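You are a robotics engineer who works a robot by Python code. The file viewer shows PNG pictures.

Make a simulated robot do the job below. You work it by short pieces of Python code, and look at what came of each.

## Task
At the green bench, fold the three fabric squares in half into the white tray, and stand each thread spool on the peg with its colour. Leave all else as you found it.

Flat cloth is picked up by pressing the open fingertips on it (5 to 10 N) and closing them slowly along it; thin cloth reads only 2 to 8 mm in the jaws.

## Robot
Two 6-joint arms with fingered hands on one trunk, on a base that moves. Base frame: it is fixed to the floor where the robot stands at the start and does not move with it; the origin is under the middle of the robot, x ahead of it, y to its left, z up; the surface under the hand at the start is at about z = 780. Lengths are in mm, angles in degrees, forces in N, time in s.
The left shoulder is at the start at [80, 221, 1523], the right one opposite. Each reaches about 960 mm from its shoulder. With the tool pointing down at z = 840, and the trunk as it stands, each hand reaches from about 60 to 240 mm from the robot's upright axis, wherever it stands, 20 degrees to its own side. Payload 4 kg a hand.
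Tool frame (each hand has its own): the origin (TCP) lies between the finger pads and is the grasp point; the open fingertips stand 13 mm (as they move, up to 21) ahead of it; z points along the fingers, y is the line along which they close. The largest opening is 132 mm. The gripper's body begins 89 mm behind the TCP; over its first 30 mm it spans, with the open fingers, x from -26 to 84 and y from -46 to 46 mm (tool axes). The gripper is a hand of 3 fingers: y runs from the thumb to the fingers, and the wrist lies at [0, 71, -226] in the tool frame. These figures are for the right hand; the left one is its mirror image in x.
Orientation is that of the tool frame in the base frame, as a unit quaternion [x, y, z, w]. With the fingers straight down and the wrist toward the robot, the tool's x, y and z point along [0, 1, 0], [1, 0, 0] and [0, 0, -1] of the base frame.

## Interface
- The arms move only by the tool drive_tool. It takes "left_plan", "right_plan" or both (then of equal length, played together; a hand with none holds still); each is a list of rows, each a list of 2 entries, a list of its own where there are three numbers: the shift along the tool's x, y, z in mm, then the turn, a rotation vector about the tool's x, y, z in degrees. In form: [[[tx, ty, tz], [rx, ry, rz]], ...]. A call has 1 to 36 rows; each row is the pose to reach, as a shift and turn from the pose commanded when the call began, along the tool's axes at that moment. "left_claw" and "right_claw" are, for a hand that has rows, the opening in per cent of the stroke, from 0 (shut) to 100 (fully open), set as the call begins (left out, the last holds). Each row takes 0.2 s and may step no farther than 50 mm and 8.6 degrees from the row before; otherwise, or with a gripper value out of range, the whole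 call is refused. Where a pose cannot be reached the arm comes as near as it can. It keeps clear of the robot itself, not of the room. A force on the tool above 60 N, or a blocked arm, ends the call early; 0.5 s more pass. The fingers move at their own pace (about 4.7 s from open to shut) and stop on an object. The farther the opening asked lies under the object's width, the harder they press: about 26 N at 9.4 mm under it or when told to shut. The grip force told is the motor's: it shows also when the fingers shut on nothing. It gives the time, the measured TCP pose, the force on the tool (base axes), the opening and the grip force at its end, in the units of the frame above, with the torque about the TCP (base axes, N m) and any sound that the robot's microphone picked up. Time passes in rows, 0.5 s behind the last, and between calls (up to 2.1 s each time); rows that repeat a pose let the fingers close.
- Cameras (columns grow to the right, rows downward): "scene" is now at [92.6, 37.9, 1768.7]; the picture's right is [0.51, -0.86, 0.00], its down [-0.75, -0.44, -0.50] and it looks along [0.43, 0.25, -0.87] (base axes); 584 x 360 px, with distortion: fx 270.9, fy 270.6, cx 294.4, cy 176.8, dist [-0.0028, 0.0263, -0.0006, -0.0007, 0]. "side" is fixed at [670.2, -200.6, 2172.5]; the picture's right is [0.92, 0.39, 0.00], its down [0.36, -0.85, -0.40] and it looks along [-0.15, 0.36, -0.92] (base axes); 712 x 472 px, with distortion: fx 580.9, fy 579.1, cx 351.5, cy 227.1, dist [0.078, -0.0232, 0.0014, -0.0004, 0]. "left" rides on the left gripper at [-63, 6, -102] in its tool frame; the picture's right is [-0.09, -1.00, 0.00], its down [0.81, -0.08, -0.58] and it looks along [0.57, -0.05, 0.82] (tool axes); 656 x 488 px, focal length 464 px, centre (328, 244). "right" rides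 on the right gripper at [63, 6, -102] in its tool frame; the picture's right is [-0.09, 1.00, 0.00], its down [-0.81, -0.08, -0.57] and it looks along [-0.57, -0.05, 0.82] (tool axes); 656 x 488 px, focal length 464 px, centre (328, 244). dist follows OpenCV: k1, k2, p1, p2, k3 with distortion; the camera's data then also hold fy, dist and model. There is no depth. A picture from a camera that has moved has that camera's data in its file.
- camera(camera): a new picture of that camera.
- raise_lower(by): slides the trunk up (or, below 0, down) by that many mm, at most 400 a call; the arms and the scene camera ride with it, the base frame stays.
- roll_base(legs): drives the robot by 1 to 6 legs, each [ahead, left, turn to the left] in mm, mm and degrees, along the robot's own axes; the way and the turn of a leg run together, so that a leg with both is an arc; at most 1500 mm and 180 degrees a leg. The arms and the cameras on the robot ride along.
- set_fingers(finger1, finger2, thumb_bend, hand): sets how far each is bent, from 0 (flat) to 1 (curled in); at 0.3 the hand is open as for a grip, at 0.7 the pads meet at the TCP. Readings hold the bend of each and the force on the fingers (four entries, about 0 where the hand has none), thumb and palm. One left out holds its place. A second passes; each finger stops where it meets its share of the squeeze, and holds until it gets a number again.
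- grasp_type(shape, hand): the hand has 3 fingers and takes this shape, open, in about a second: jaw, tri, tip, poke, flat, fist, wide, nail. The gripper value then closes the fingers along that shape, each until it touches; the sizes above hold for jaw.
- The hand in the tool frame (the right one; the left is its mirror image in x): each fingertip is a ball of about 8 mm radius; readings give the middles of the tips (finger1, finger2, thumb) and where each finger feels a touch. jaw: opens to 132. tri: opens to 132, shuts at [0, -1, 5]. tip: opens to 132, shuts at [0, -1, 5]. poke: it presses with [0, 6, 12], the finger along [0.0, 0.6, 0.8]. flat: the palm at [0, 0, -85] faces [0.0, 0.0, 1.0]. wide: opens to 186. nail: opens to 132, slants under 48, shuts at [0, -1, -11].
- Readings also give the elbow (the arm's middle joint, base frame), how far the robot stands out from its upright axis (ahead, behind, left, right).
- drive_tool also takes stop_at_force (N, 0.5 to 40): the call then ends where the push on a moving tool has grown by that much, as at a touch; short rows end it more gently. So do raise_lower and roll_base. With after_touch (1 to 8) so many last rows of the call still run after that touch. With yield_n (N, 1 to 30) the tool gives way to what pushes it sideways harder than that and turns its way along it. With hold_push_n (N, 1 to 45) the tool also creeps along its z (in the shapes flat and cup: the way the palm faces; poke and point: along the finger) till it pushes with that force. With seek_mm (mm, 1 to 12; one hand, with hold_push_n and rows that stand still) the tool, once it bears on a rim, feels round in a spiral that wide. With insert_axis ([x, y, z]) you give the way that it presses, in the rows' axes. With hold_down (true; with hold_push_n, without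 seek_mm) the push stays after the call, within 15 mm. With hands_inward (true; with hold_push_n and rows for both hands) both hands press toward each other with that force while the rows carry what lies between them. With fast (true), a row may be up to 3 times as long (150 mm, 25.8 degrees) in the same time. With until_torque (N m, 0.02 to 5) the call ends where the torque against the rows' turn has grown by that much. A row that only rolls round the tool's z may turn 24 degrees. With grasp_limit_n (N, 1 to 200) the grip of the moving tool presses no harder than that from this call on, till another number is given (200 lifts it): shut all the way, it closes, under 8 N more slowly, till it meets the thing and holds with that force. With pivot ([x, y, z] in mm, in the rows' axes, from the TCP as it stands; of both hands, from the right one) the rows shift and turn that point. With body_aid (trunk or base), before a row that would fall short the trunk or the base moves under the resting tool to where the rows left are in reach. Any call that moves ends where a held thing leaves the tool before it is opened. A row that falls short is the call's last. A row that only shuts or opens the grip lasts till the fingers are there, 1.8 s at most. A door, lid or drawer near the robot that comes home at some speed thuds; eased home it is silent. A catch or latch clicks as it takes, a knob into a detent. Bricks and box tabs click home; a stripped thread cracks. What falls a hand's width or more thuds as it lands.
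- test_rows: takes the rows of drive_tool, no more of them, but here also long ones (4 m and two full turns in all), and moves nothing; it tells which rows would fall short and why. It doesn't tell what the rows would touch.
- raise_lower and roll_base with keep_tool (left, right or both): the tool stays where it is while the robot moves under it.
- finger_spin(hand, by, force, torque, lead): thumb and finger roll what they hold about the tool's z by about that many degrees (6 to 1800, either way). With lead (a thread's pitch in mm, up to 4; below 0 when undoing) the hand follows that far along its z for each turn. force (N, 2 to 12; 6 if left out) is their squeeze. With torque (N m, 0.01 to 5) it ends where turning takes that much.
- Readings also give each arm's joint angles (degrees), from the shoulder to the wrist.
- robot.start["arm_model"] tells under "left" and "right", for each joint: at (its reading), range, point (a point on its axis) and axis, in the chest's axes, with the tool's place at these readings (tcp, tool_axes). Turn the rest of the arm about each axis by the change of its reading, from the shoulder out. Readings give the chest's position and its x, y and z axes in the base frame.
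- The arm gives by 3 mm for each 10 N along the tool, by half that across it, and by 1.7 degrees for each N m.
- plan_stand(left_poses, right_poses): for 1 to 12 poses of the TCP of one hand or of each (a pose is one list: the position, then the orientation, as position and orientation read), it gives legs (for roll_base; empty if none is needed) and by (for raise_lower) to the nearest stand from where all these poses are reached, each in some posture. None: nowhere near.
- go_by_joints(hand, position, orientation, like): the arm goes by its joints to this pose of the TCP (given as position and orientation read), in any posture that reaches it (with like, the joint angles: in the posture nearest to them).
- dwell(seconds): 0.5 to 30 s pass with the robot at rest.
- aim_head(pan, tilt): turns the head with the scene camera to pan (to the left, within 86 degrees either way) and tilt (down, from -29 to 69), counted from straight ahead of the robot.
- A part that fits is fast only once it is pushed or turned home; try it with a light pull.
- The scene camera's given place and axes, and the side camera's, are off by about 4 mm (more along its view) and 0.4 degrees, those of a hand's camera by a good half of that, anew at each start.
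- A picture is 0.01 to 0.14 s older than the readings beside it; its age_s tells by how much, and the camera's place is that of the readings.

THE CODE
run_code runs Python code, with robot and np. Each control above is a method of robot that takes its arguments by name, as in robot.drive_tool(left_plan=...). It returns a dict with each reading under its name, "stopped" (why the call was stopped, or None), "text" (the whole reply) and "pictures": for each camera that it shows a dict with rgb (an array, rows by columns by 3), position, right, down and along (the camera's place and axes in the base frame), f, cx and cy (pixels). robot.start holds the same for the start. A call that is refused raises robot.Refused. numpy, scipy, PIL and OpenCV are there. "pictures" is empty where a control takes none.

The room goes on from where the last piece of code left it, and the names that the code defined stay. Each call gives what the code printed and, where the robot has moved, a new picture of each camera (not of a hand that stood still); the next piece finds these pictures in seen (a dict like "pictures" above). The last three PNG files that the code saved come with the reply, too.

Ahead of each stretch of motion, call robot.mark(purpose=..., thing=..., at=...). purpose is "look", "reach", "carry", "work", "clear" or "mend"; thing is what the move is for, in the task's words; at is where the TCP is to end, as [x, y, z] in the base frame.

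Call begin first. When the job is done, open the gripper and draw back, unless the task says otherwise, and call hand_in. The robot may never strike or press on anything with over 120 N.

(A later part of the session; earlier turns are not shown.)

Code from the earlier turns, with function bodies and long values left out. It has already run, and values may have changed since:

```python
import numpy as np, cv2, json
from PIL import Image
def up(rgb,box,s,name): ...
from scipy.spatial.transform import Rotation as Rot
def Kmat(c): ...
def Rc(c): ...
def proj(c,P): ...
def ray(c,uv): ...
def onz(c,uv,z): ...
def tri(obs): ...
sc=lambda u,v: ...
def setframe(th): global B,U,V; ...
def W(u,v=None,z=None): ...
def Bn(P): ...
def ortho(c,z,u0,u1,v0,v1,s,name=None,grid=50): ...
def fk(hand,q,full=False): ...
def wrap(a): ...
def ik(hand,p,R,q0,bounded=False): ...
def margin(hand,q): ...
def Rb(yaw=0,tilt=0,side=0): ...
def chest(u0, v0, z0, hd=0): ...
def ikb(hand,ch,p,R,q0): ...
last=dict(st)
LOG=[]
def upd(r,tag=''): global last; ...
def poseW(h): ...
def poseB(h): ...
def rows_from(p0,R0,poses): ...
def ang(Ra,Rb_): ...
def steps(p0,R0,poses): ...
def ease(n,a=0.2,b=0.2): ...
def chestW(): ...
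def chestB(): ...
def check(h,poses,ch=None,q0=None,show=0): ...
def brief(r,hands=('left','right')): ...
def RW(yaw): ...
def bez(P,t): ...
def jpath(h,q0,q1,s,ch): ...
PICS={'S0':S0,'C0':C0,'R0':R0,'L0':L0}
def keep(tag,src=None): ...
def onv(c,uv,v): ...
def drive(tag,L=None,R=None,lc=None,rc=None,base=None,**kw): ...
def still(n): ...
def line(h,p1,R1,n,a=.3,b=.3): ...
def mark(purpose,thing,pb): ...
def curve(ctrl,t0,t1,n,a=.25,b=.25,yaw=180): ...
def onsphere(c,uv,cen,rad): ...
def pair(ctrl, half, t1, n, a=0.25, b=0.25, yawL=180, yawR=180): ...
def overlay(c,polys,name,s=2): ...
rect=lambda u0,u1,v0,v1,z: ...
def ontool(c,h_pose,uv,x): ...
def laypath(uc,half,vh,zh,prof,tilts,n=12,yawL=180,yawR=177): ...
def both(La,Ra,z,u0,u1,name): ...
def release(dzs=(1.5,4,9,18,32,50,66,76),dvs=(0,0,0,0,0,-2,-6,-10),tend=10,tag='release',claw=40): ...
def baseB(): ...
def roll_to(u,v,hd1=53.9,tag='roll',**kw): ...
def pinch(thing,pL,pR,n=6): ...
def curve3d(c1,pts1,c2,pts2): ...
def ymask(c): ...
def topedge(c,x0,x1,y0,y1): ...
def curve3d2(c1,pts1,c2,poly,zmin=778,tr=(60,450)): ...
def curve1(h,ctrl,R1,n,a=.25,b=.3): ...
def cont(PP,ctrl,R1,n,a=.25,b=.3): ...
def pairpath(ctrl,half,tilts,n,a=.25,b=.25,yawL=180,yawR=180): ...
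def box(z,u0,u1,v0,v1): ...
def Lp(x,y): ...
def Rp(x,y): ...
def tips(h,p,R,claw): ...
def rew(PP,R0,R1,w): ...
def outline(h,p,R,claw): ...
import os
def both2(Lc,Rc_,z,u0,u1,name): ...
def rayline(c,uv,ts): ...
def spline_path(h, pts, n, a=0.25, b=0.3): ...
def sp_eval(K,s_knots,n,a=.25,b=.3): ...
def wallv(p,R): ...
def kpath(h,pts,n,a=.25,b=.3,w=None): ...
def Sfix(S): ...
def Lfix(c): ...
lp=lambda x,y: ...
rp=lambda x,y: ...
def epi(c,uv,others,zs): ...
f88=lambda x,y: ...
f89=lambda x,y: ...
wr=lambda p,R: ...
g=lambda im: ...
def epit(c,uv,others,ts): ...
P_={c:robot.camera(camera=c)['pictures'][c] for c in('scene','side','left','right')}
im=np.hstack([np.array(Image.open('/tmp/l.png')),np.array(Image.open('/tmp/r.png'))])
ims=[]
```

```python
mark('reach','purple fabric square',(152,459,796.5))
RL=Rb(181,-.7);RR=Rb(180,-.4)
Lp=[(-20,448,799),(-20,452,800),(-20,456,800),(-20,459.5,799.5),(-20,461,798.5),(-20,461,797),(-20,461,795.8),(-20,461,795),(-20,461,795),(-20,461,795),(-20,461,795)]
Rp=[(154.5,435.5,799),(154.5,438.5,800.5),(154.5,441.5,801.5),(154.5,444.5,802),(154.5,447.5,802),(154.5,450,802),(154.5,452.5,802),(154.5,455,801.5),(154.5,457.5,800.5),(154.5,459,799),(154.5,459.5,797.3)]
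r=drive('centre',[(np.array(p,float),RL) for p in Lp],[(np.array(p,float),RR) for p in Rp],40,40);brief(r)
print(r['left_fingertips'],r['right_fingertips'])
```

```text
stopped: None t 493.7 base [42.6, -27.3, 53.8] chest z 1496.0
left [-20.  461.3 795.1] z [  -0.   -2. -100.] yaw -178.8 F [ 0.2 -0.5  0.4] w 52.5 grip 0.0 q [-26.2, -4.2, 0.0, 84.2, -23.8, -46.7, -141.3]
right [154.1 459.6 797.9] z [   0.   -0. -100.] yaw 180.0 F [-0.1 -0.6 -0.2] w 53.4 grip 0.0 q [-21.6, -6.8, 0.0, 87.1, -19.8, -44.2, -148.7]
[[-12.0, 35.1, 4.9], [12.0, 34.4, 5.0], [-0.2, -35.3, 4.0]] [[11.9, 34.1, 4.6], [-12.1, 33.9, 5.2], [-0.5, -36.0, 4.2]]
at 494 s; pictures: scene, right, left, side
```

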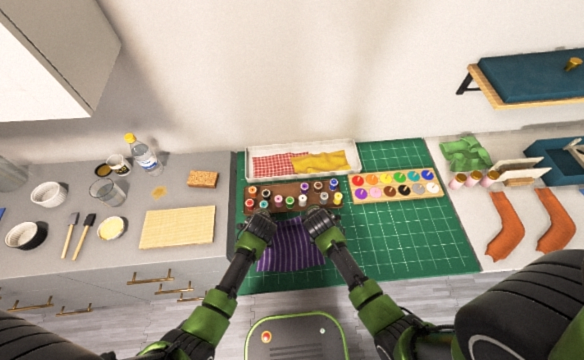

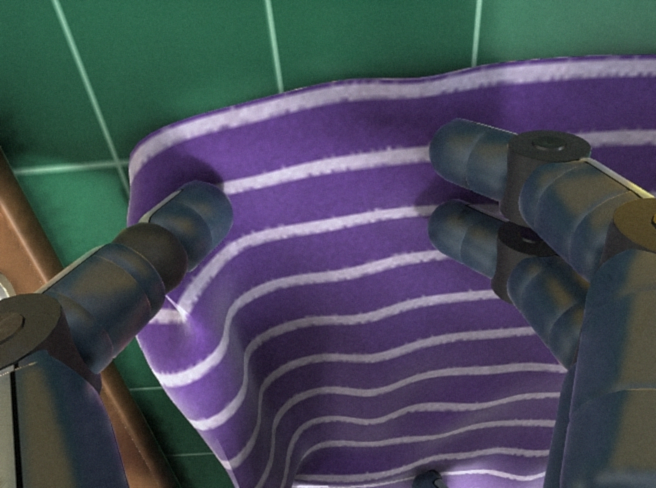

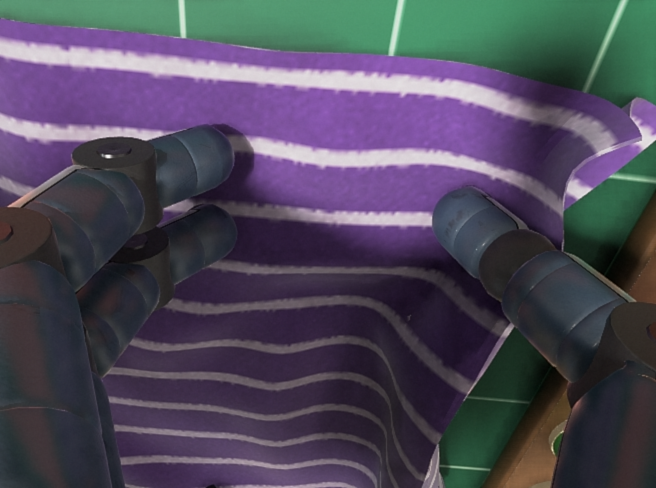

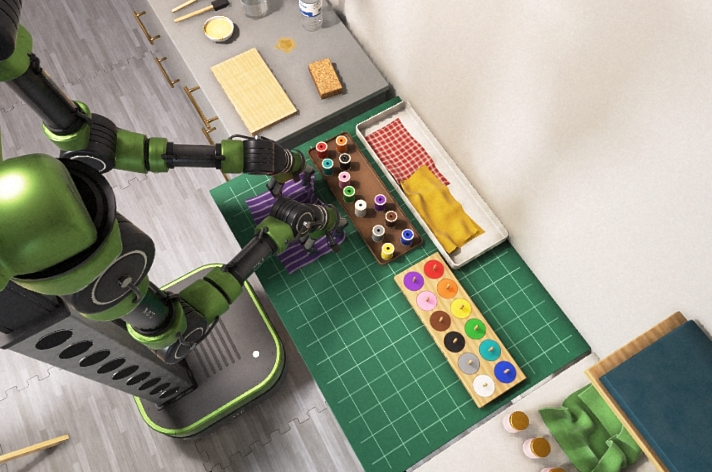

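```python
keep('102')
ims=[]
for c in(Sfix(PICS['S101']),Sfix(PICS['S102']),PICS['C101'],PICS['C102']):
    ortho(c,783,-90,230,300,570,2.5,'/tmp/t.png',grid=25);ims.append(np.array(Image.open('/tmp/t.png')))
os.remove('/tmp/t.png')
Image.fromarray(np.vstack([np.hstack(ims[:2]),np.hstack(ims[2:])])).save('/tmp/s3.png')
```

```text
at 494 s; pictures: s3.png
```

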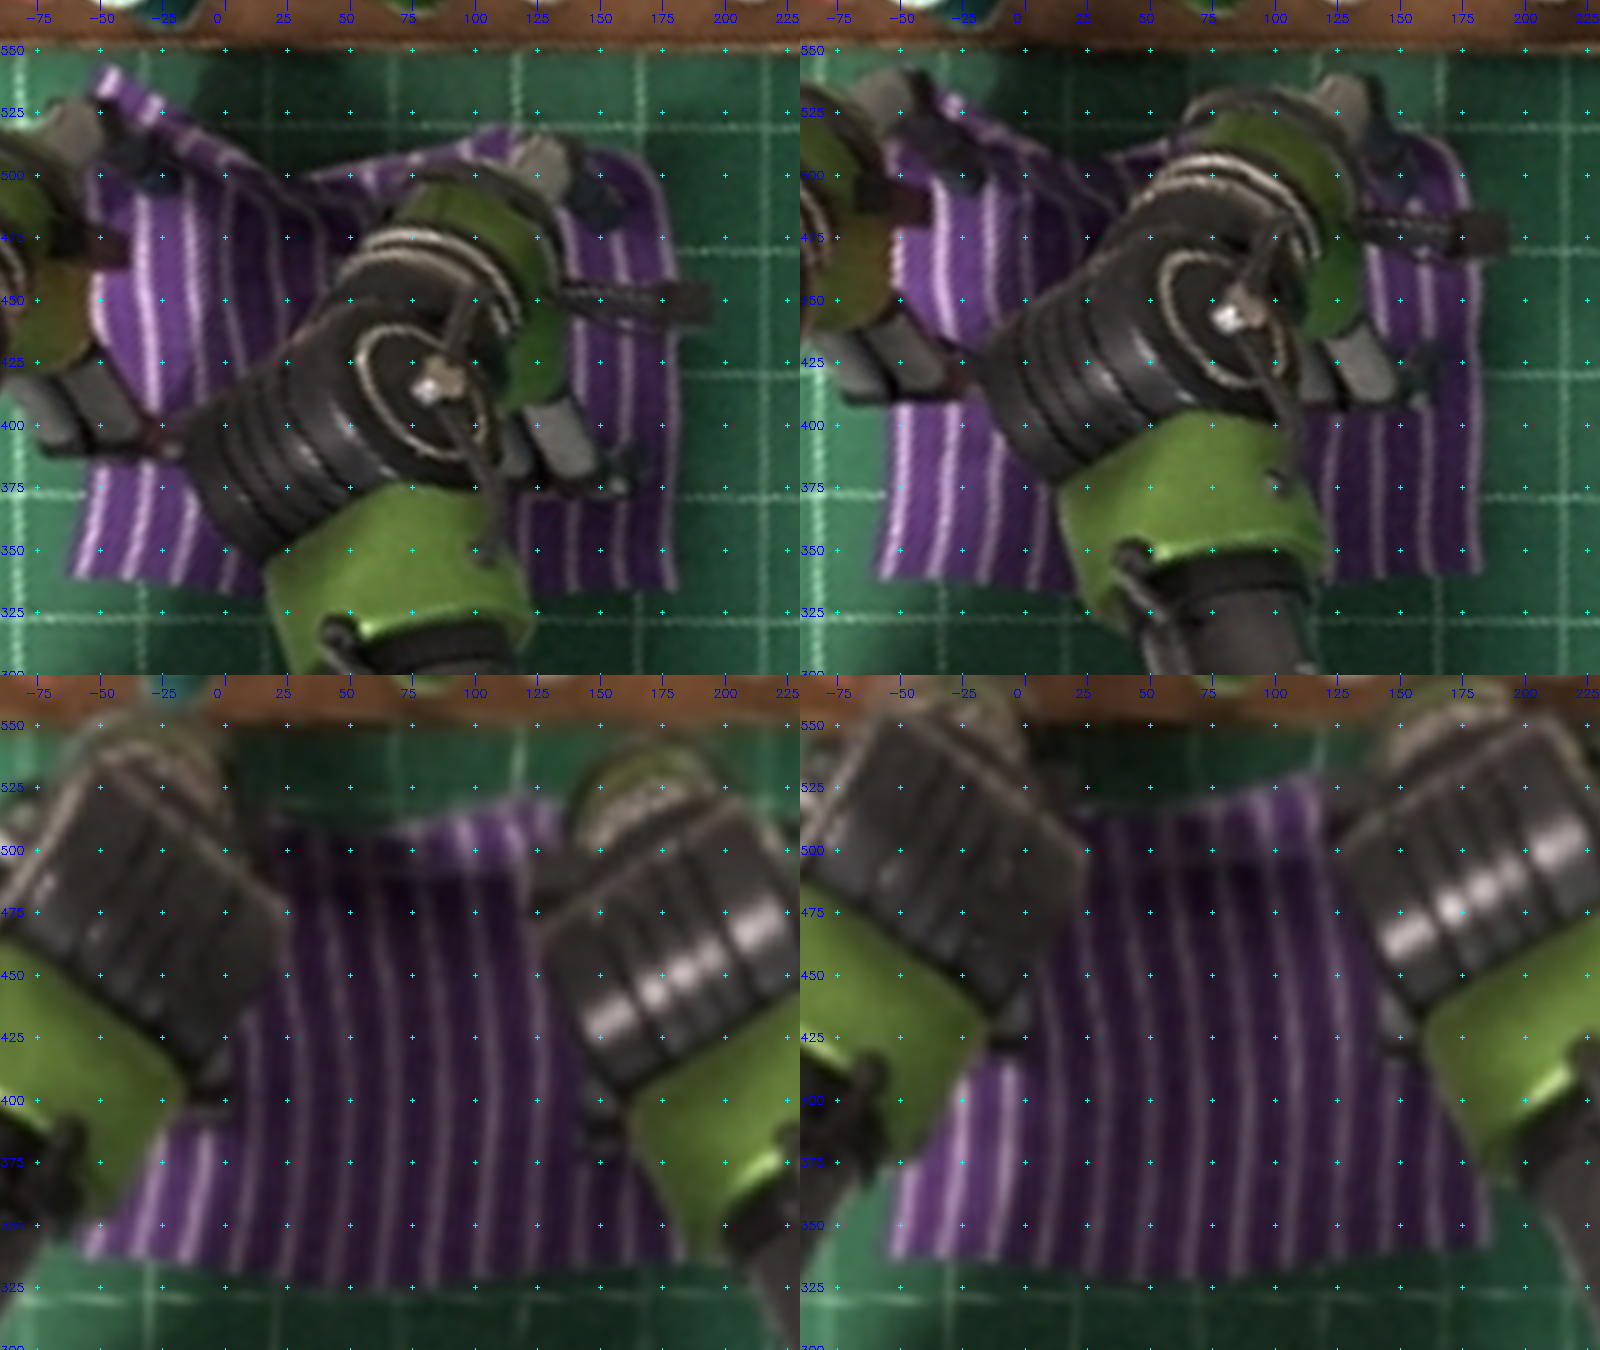

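```python
mark('work','purple fabric square',(154,459.6,793))
r=upd(robot.drive_tool(left_plan=still(4),right_plan=still(4),hold_push_n=7),'press');brief(r)
print(Bn(r['left_ft_torque'])*100,Bn(r['right_ft_torque'])*100)
print({k:r[k] for k in r if 'finger' in k or 'touch' in k})
```

```text
stopped: None t 495.0 base [42.6, -27.3, 53.8] chest z 1496.1
left [-19.9 461.8 794.3] z [  -0.   -1. -100.] yaw -178.8 F [-1.2 -2.   8.4] w 52.5 grip 0.1 q [-26.2, -4.0, 0.0, 83.6, -24.1, -46.2, -141.0]
right [153.9 460.1 794.5] z [   0.   -0. -100.] yaw -179.9 F [ 1.5 -0.5  9.6] w 52.2 grip 0.0 q [-21.6, -6.3, 0.0, 85.9, -20.0, -43.6, -148.6]
[22.1  3.7  4. ] [-13.9  -6.4   5. ]
{'left_finger_force': 0.1, 'left_finger forces': [0.0, 0.0, 0.1, 0.0, 6.3, 0.1], 'left_fingertips': [[-12.0, 35.1, 4.9], [12.0, 35.8, 5.4], [-0.2, -35.3, 4.0]], 'left_touch': [None, None, [0.4, -37.9, 14.1]], 'right_finger_force': 0.0, 'right_finger forces': [0.0, 0.0, 0.1, 0.0, 0.1, 0.0], 'right_fingertips': [[11.9, 34.1, 4.6], [-12.1, 33.9, 5.2], [0.0, -34.1, 3.9]]}
at 495 s; pictures: scene, right, side
```

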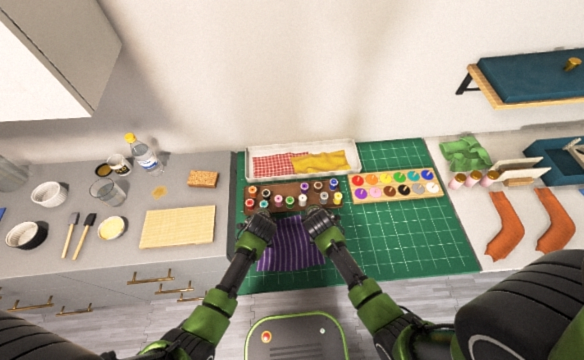

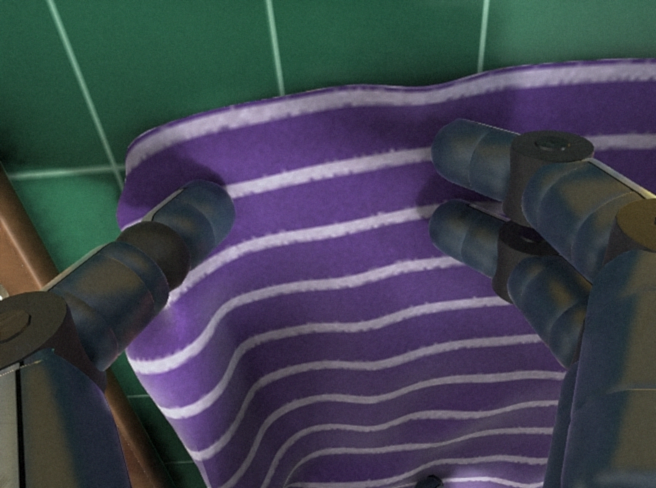

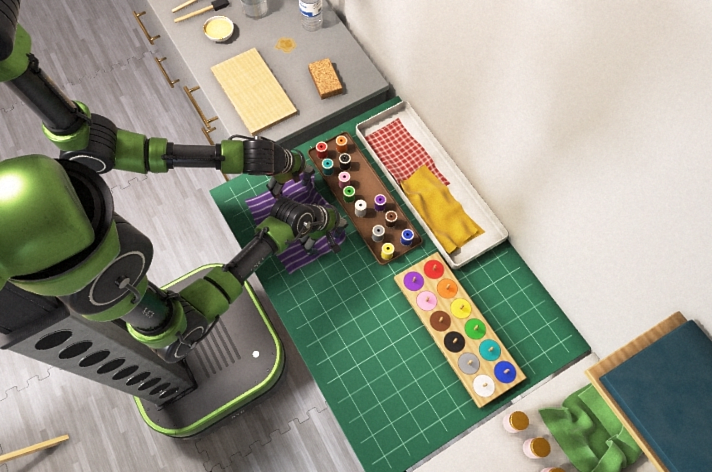

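```python
def tiltrows(h,d,n):
    p0,R0=poseB(h)
    return [(p0.copy(),Rot.from_euler('x',d*min(1,(i+1)/1),degrees=True).as_matrix()@R0) for i in range(n)]
r=drive('gather',tiltrows('left',0.3,7),tiltrows('right',-0.7,7),17,17,hold_push_n=7);brief(r)
print(Bn(r['left_ft_torque'])*100,Bn(r['right_ft_torque'])*100)
print({k:r[k] for k in r if 'fingertips' in k or 'touch' in k})
```

```text
stopped: None t 497.1 base [42.6, -27.3, 53.8] chest z 1496.2
left [-19.6 461.8 792.1] z [  -0.   -1. -100.] yaw -178.9 F [-2.2 -2.9 13.5] w 9.3 grip 0.8 q [-26.3, -4.0, 0.0, 83.1, -24.5, -45.5, -140.6]
right [154.  460.3 792.2] z [   0.   -1. -100.] yaw -179.9 F [ 1.1 -0.6  7.5] w 13.8 grip 1.0 q [-21.3, -5.9, 0.0, 85.2, -19.5, -43.5, -149.0]
[10.7  4.1 -2. ] [ 2.5 -6.8  0. ]
{'left_fingertips': [[-11.8, 7.3, 3.0], [11.9, 7.6, 2.8], [-0.2, -7.7, 1.0]], 'right_fingertips': [[12.0, 9.8, 2.6], [-11.6, 9.9, 2.5], [0.8, -11.6, 2.4]], 'right_touch': [None, None, [0.2, -11.2, 12.1]]}
at 497 s; pictures: scene, right, left, side
```

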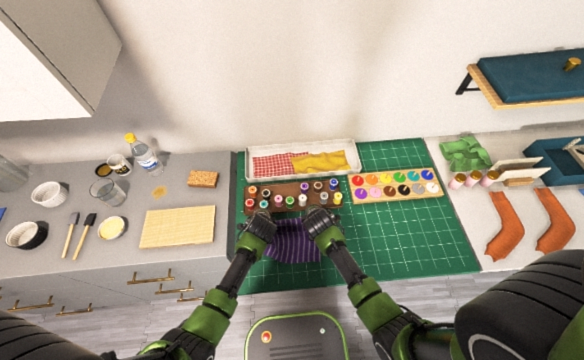

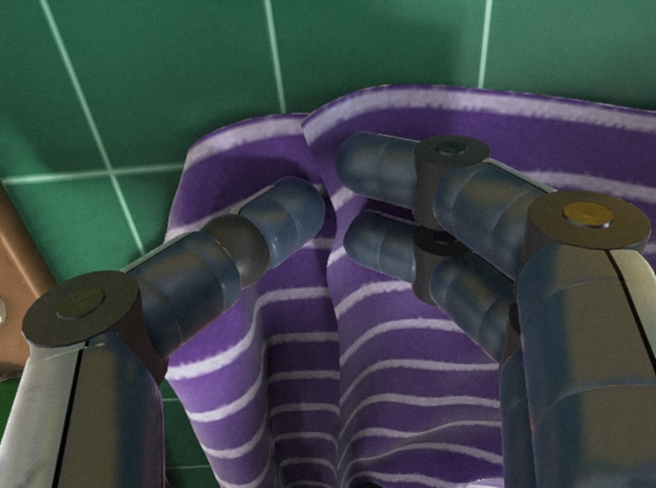

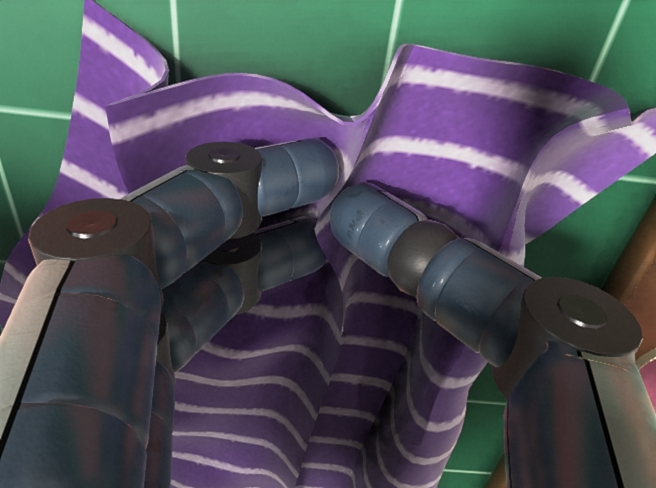

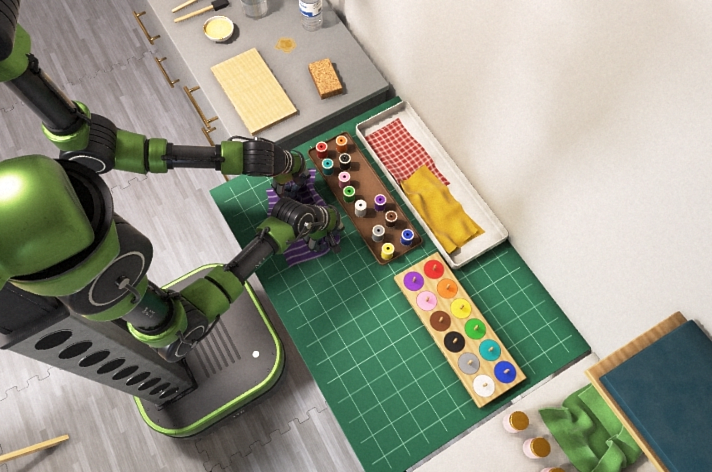

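```python
keep('103')
ims=[]
for c in(Sfix(PICS['S102']),Sfix(PICS['S103']),PICS['C102'],PICS['C103']):
    ortho(c,783,-90,230,300,570,2.5,'/tmp/t.png',grid=25);ims.append(np.array(Image.open('/tmp/t.png')))
os.remove('/tmp/t.png')
Image.fromarray(np.vstack([np.hstack(ims[:2]),np.hstack(ims[2:])])).save('/tmp/s3.png')
def gam(rgb,g=.6): return (255*(rgb/255.)**g).astype(np.uint8)
up(gam(PICS['L103']['rgb']),(0,0,656,488),2,'/tmp/l.png')
up(gam(PICS['R103']['rgb']),(0,0,656,488),2,'/tmp/r.png')
```

```text
at 497 s; pictures: s3.png, l.png, r.png
```

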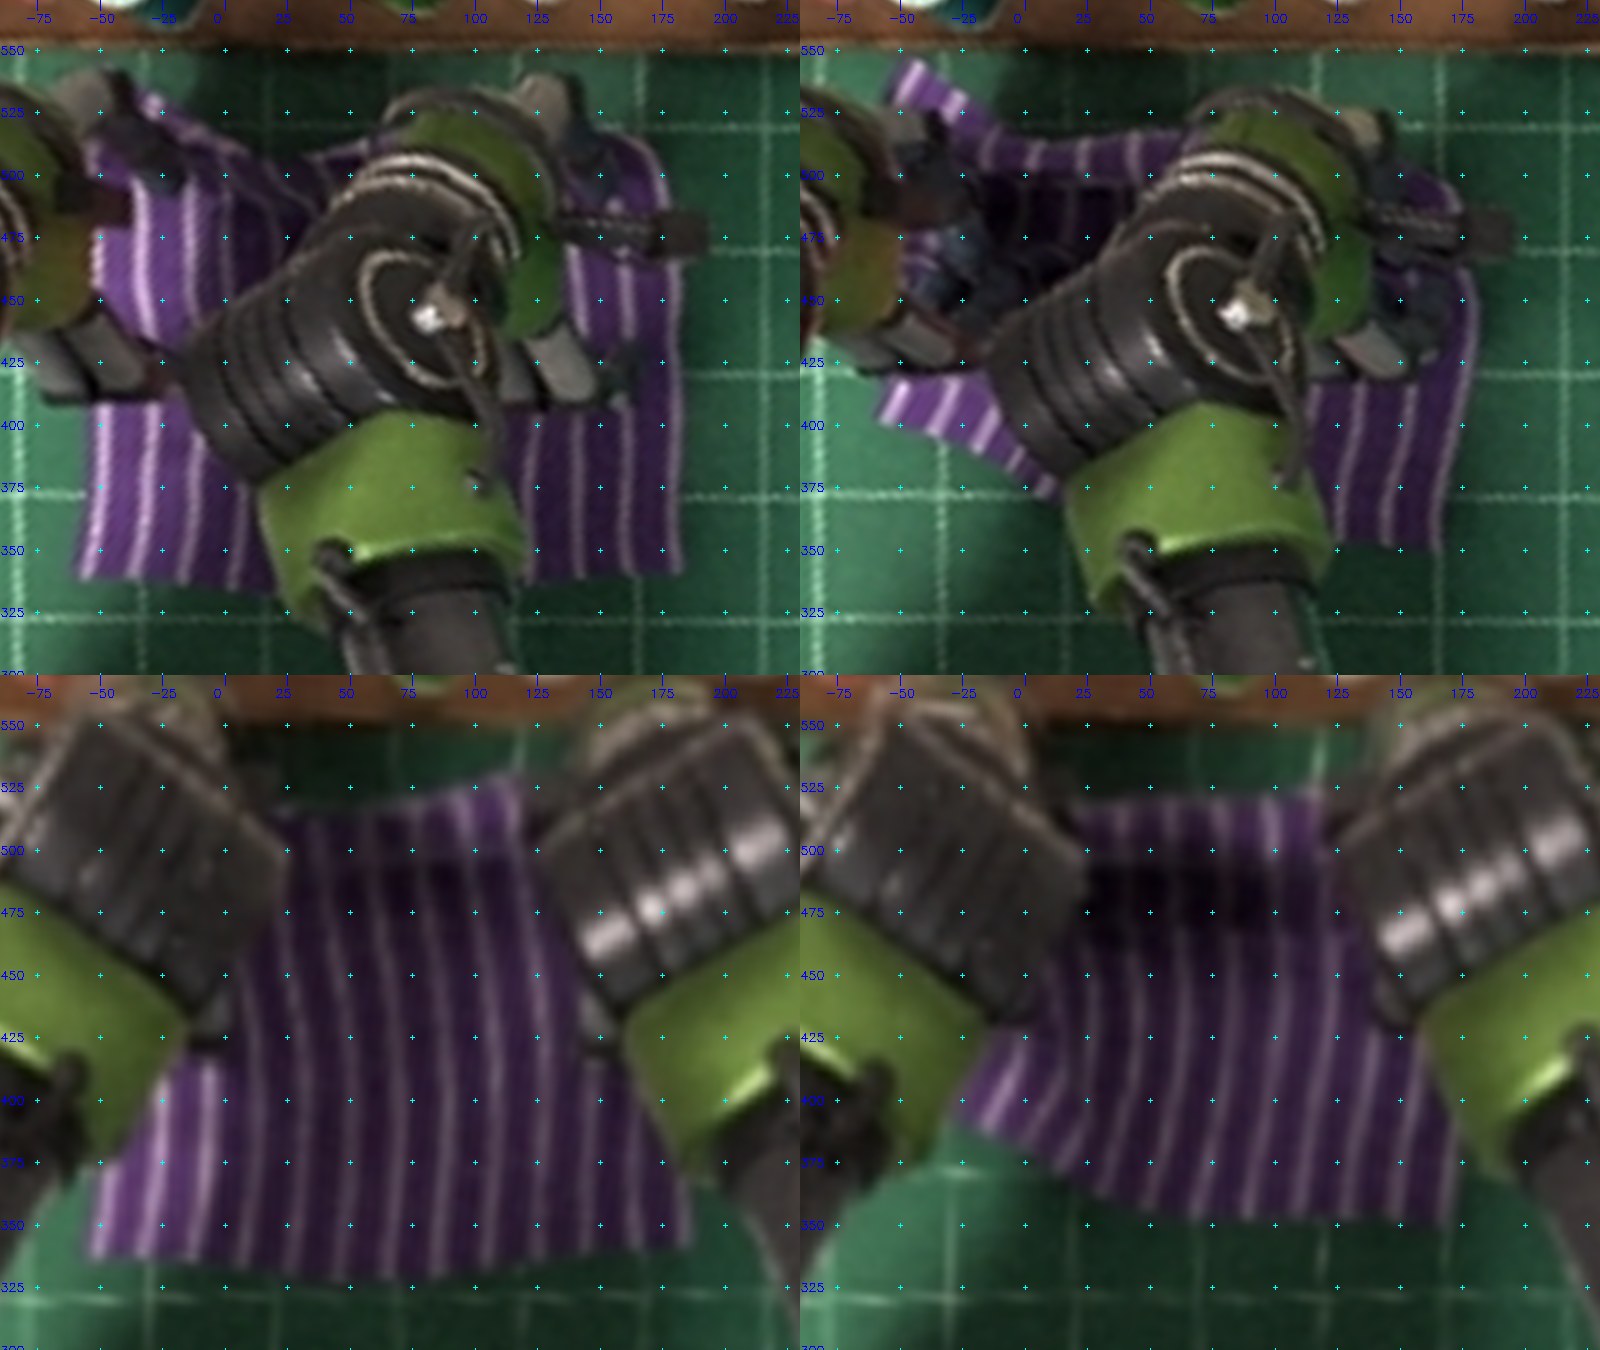

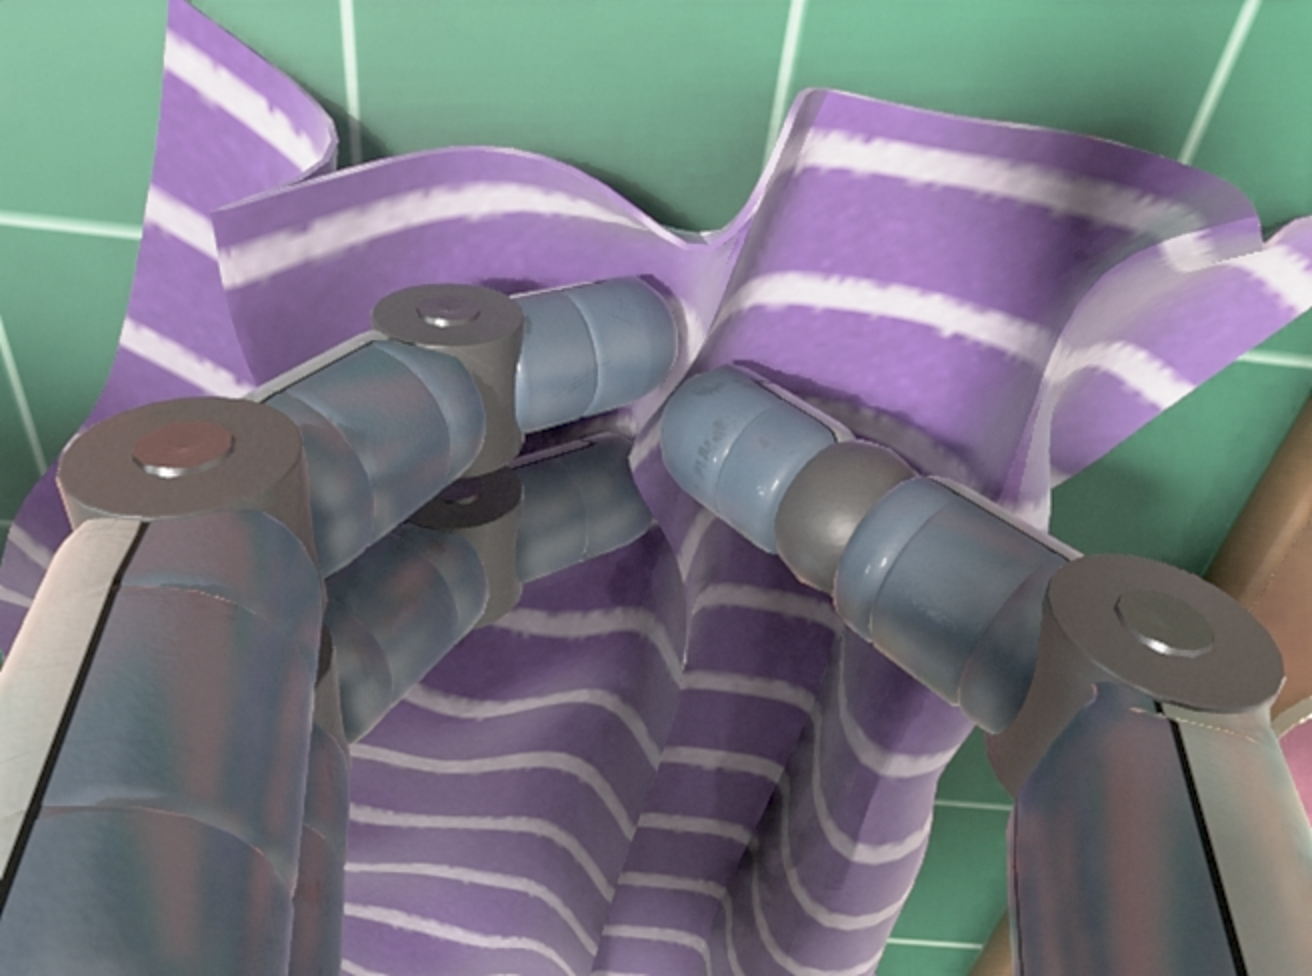

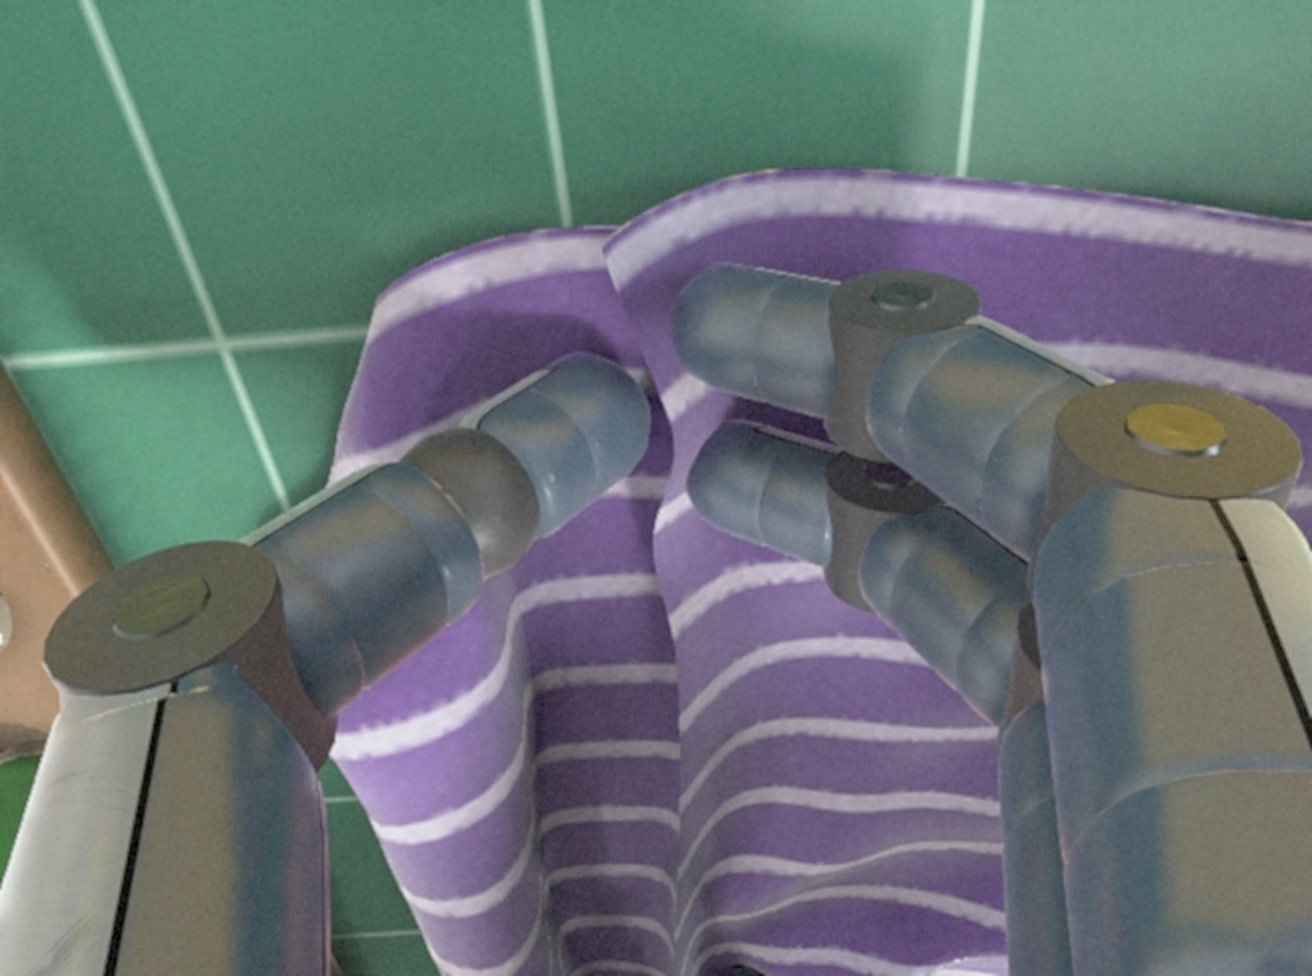

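```python
r=upd(robot.drive_tool(left_plan=still(5),right_plan=still(5),left_claw=0,right_claw=0,hold_push_n=6),'pinch');brief(r)
print({k:r[k] for k in r if 'fingertips' in k or 'touch' in k})
Image.fromarray(np.hstack([r['pictures'][k]['rgb'] if k in r['pictures'] else robot.camera(camera=k)['pictures'][k]['rgb'] for k in('left','right')])).save('/tmp/a.png')
```

```text
stopped: None t 498.4 base [42.6, -27.3, 53.8] chest z 1496.0
left [-19.2 461.1 791.6] z [  -0.   -1. -100.] yaw -178.9 F [ 0.1 -2.7  5.6] w 7.8 grip 26.2 q [-26.3, -4.0, 0.0, 83.2, -24.4, -45.6, -140.6]
right [153.8 459.7 791.6] z [  -0.   -1. -100.] yaw -179.9 F [ 0.8 -2.5  6.4] w 11.7 grip 26.1 q [-21.3, -6.0, 0.0, 85.3, -19.2, -43.6, -149.1]
{'left_fingertips': [[-12.0, 6.0, 2.4], [11.9, 5.8, 3.4], [0.0, -4.6, 0.4]], 'right_fingertips': [[12.2, 6.9, 1.7], [-12.0, 9.2, 2.9], [0.1, -7.0, -0.2]]}
at 498 s; pictures: scene, side, a.png
```

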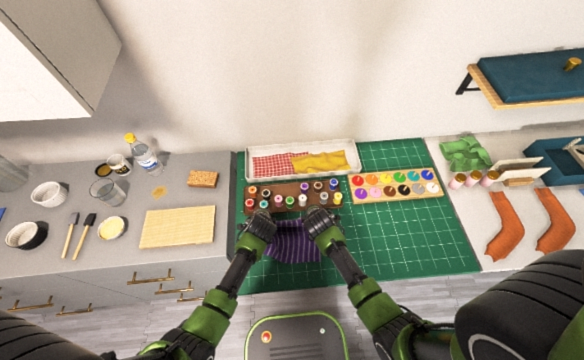

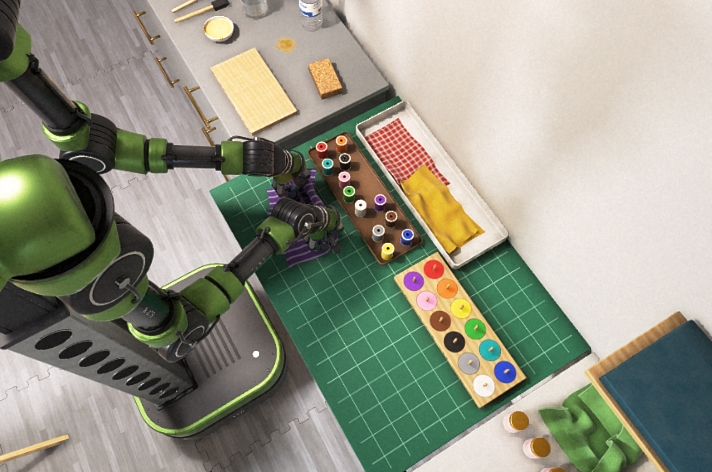

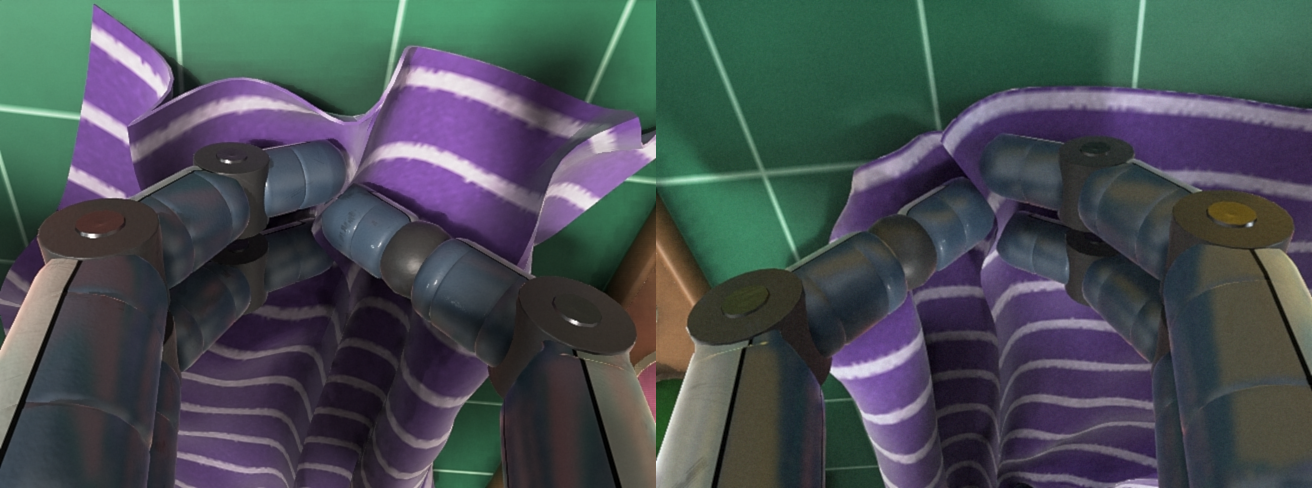

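```python
mark('carry','purple fabric square',(140,470,965))
pl=poseB('left')[0];pr=poseB('right')[0]
L_=curve1('left',[(pl[0],pl[1],860),(pl[0]-4,pl[1],920),(pl[0]-10,470,965)],Rb(182,3),13,.45,.3)
R_=curve1('right',[(pr[0],pr[1],860),(pr[0]-4,pr[1],920),(pr[0]-10,470,965)],Rb(179.5,3),13,.45,.3)
r=drive('lift',L_,R_);brief(r)
```

```text
stopped: None t 501.5 base [42.6, -27.3, 53.8] chest z 1496.0
left [-29.9 470.4 962.3] z [   0.    5. -100.] yaw -178.0 F [ 1.9 -0.4 -0.4] w 7.5 grip 26.1 q [-25.1, -6.8, 0.0, 114.1, -19.3, -68.7, -152.0]
right [142.8 470.8 962.7] z [   0.    5. -100.] yaw 179.6 F [-1.7 -0.2 -0.8] w 8.1 grip 25.3 q [-23.6, -7.2, 0.0, 114.6, -17.4, -68.0, -155.3]
at 502 s; pictures: scene, right, left, side
```

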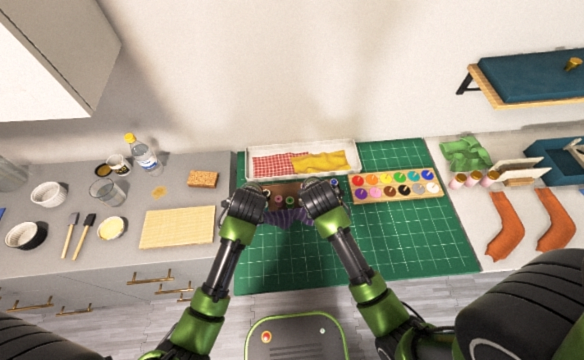

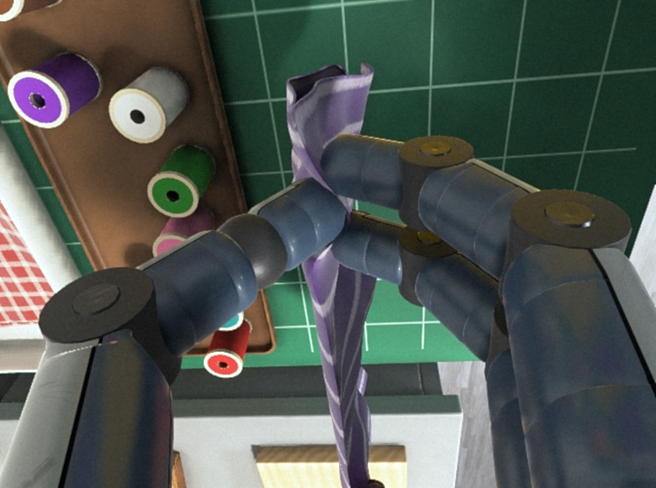

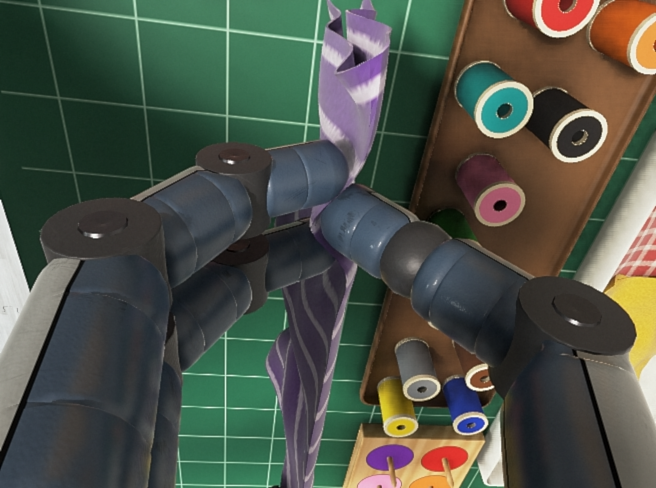

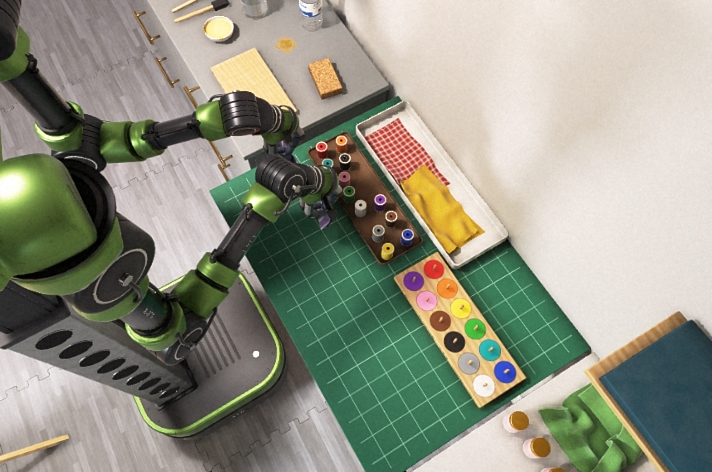

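```python
keep('104')
a=Image.fromarray(gam(PICS['L104']['rgb'])[0:488,230:430]).resize((600,1464),Image.BICUBIC)
b=Image.fromarray(gam(PICS['R104']['rgb'])[0:488,240:440]).resize((600,1464),Image.BICUBIC)
Image.fromarray(np.hstack([np.array(a),np.array(b)])).save('/tmp/lr.png')
up(gam(PICS['C104']['rgb']),(225,170,355,260),9,'/tmp/c.png')
up(gam(PICS['S104']['rgb']),(240,110,380,250),8,'/tmp/s.png')
```

```text
at 502 s; pictures: lr.png, c.png, s.png
```

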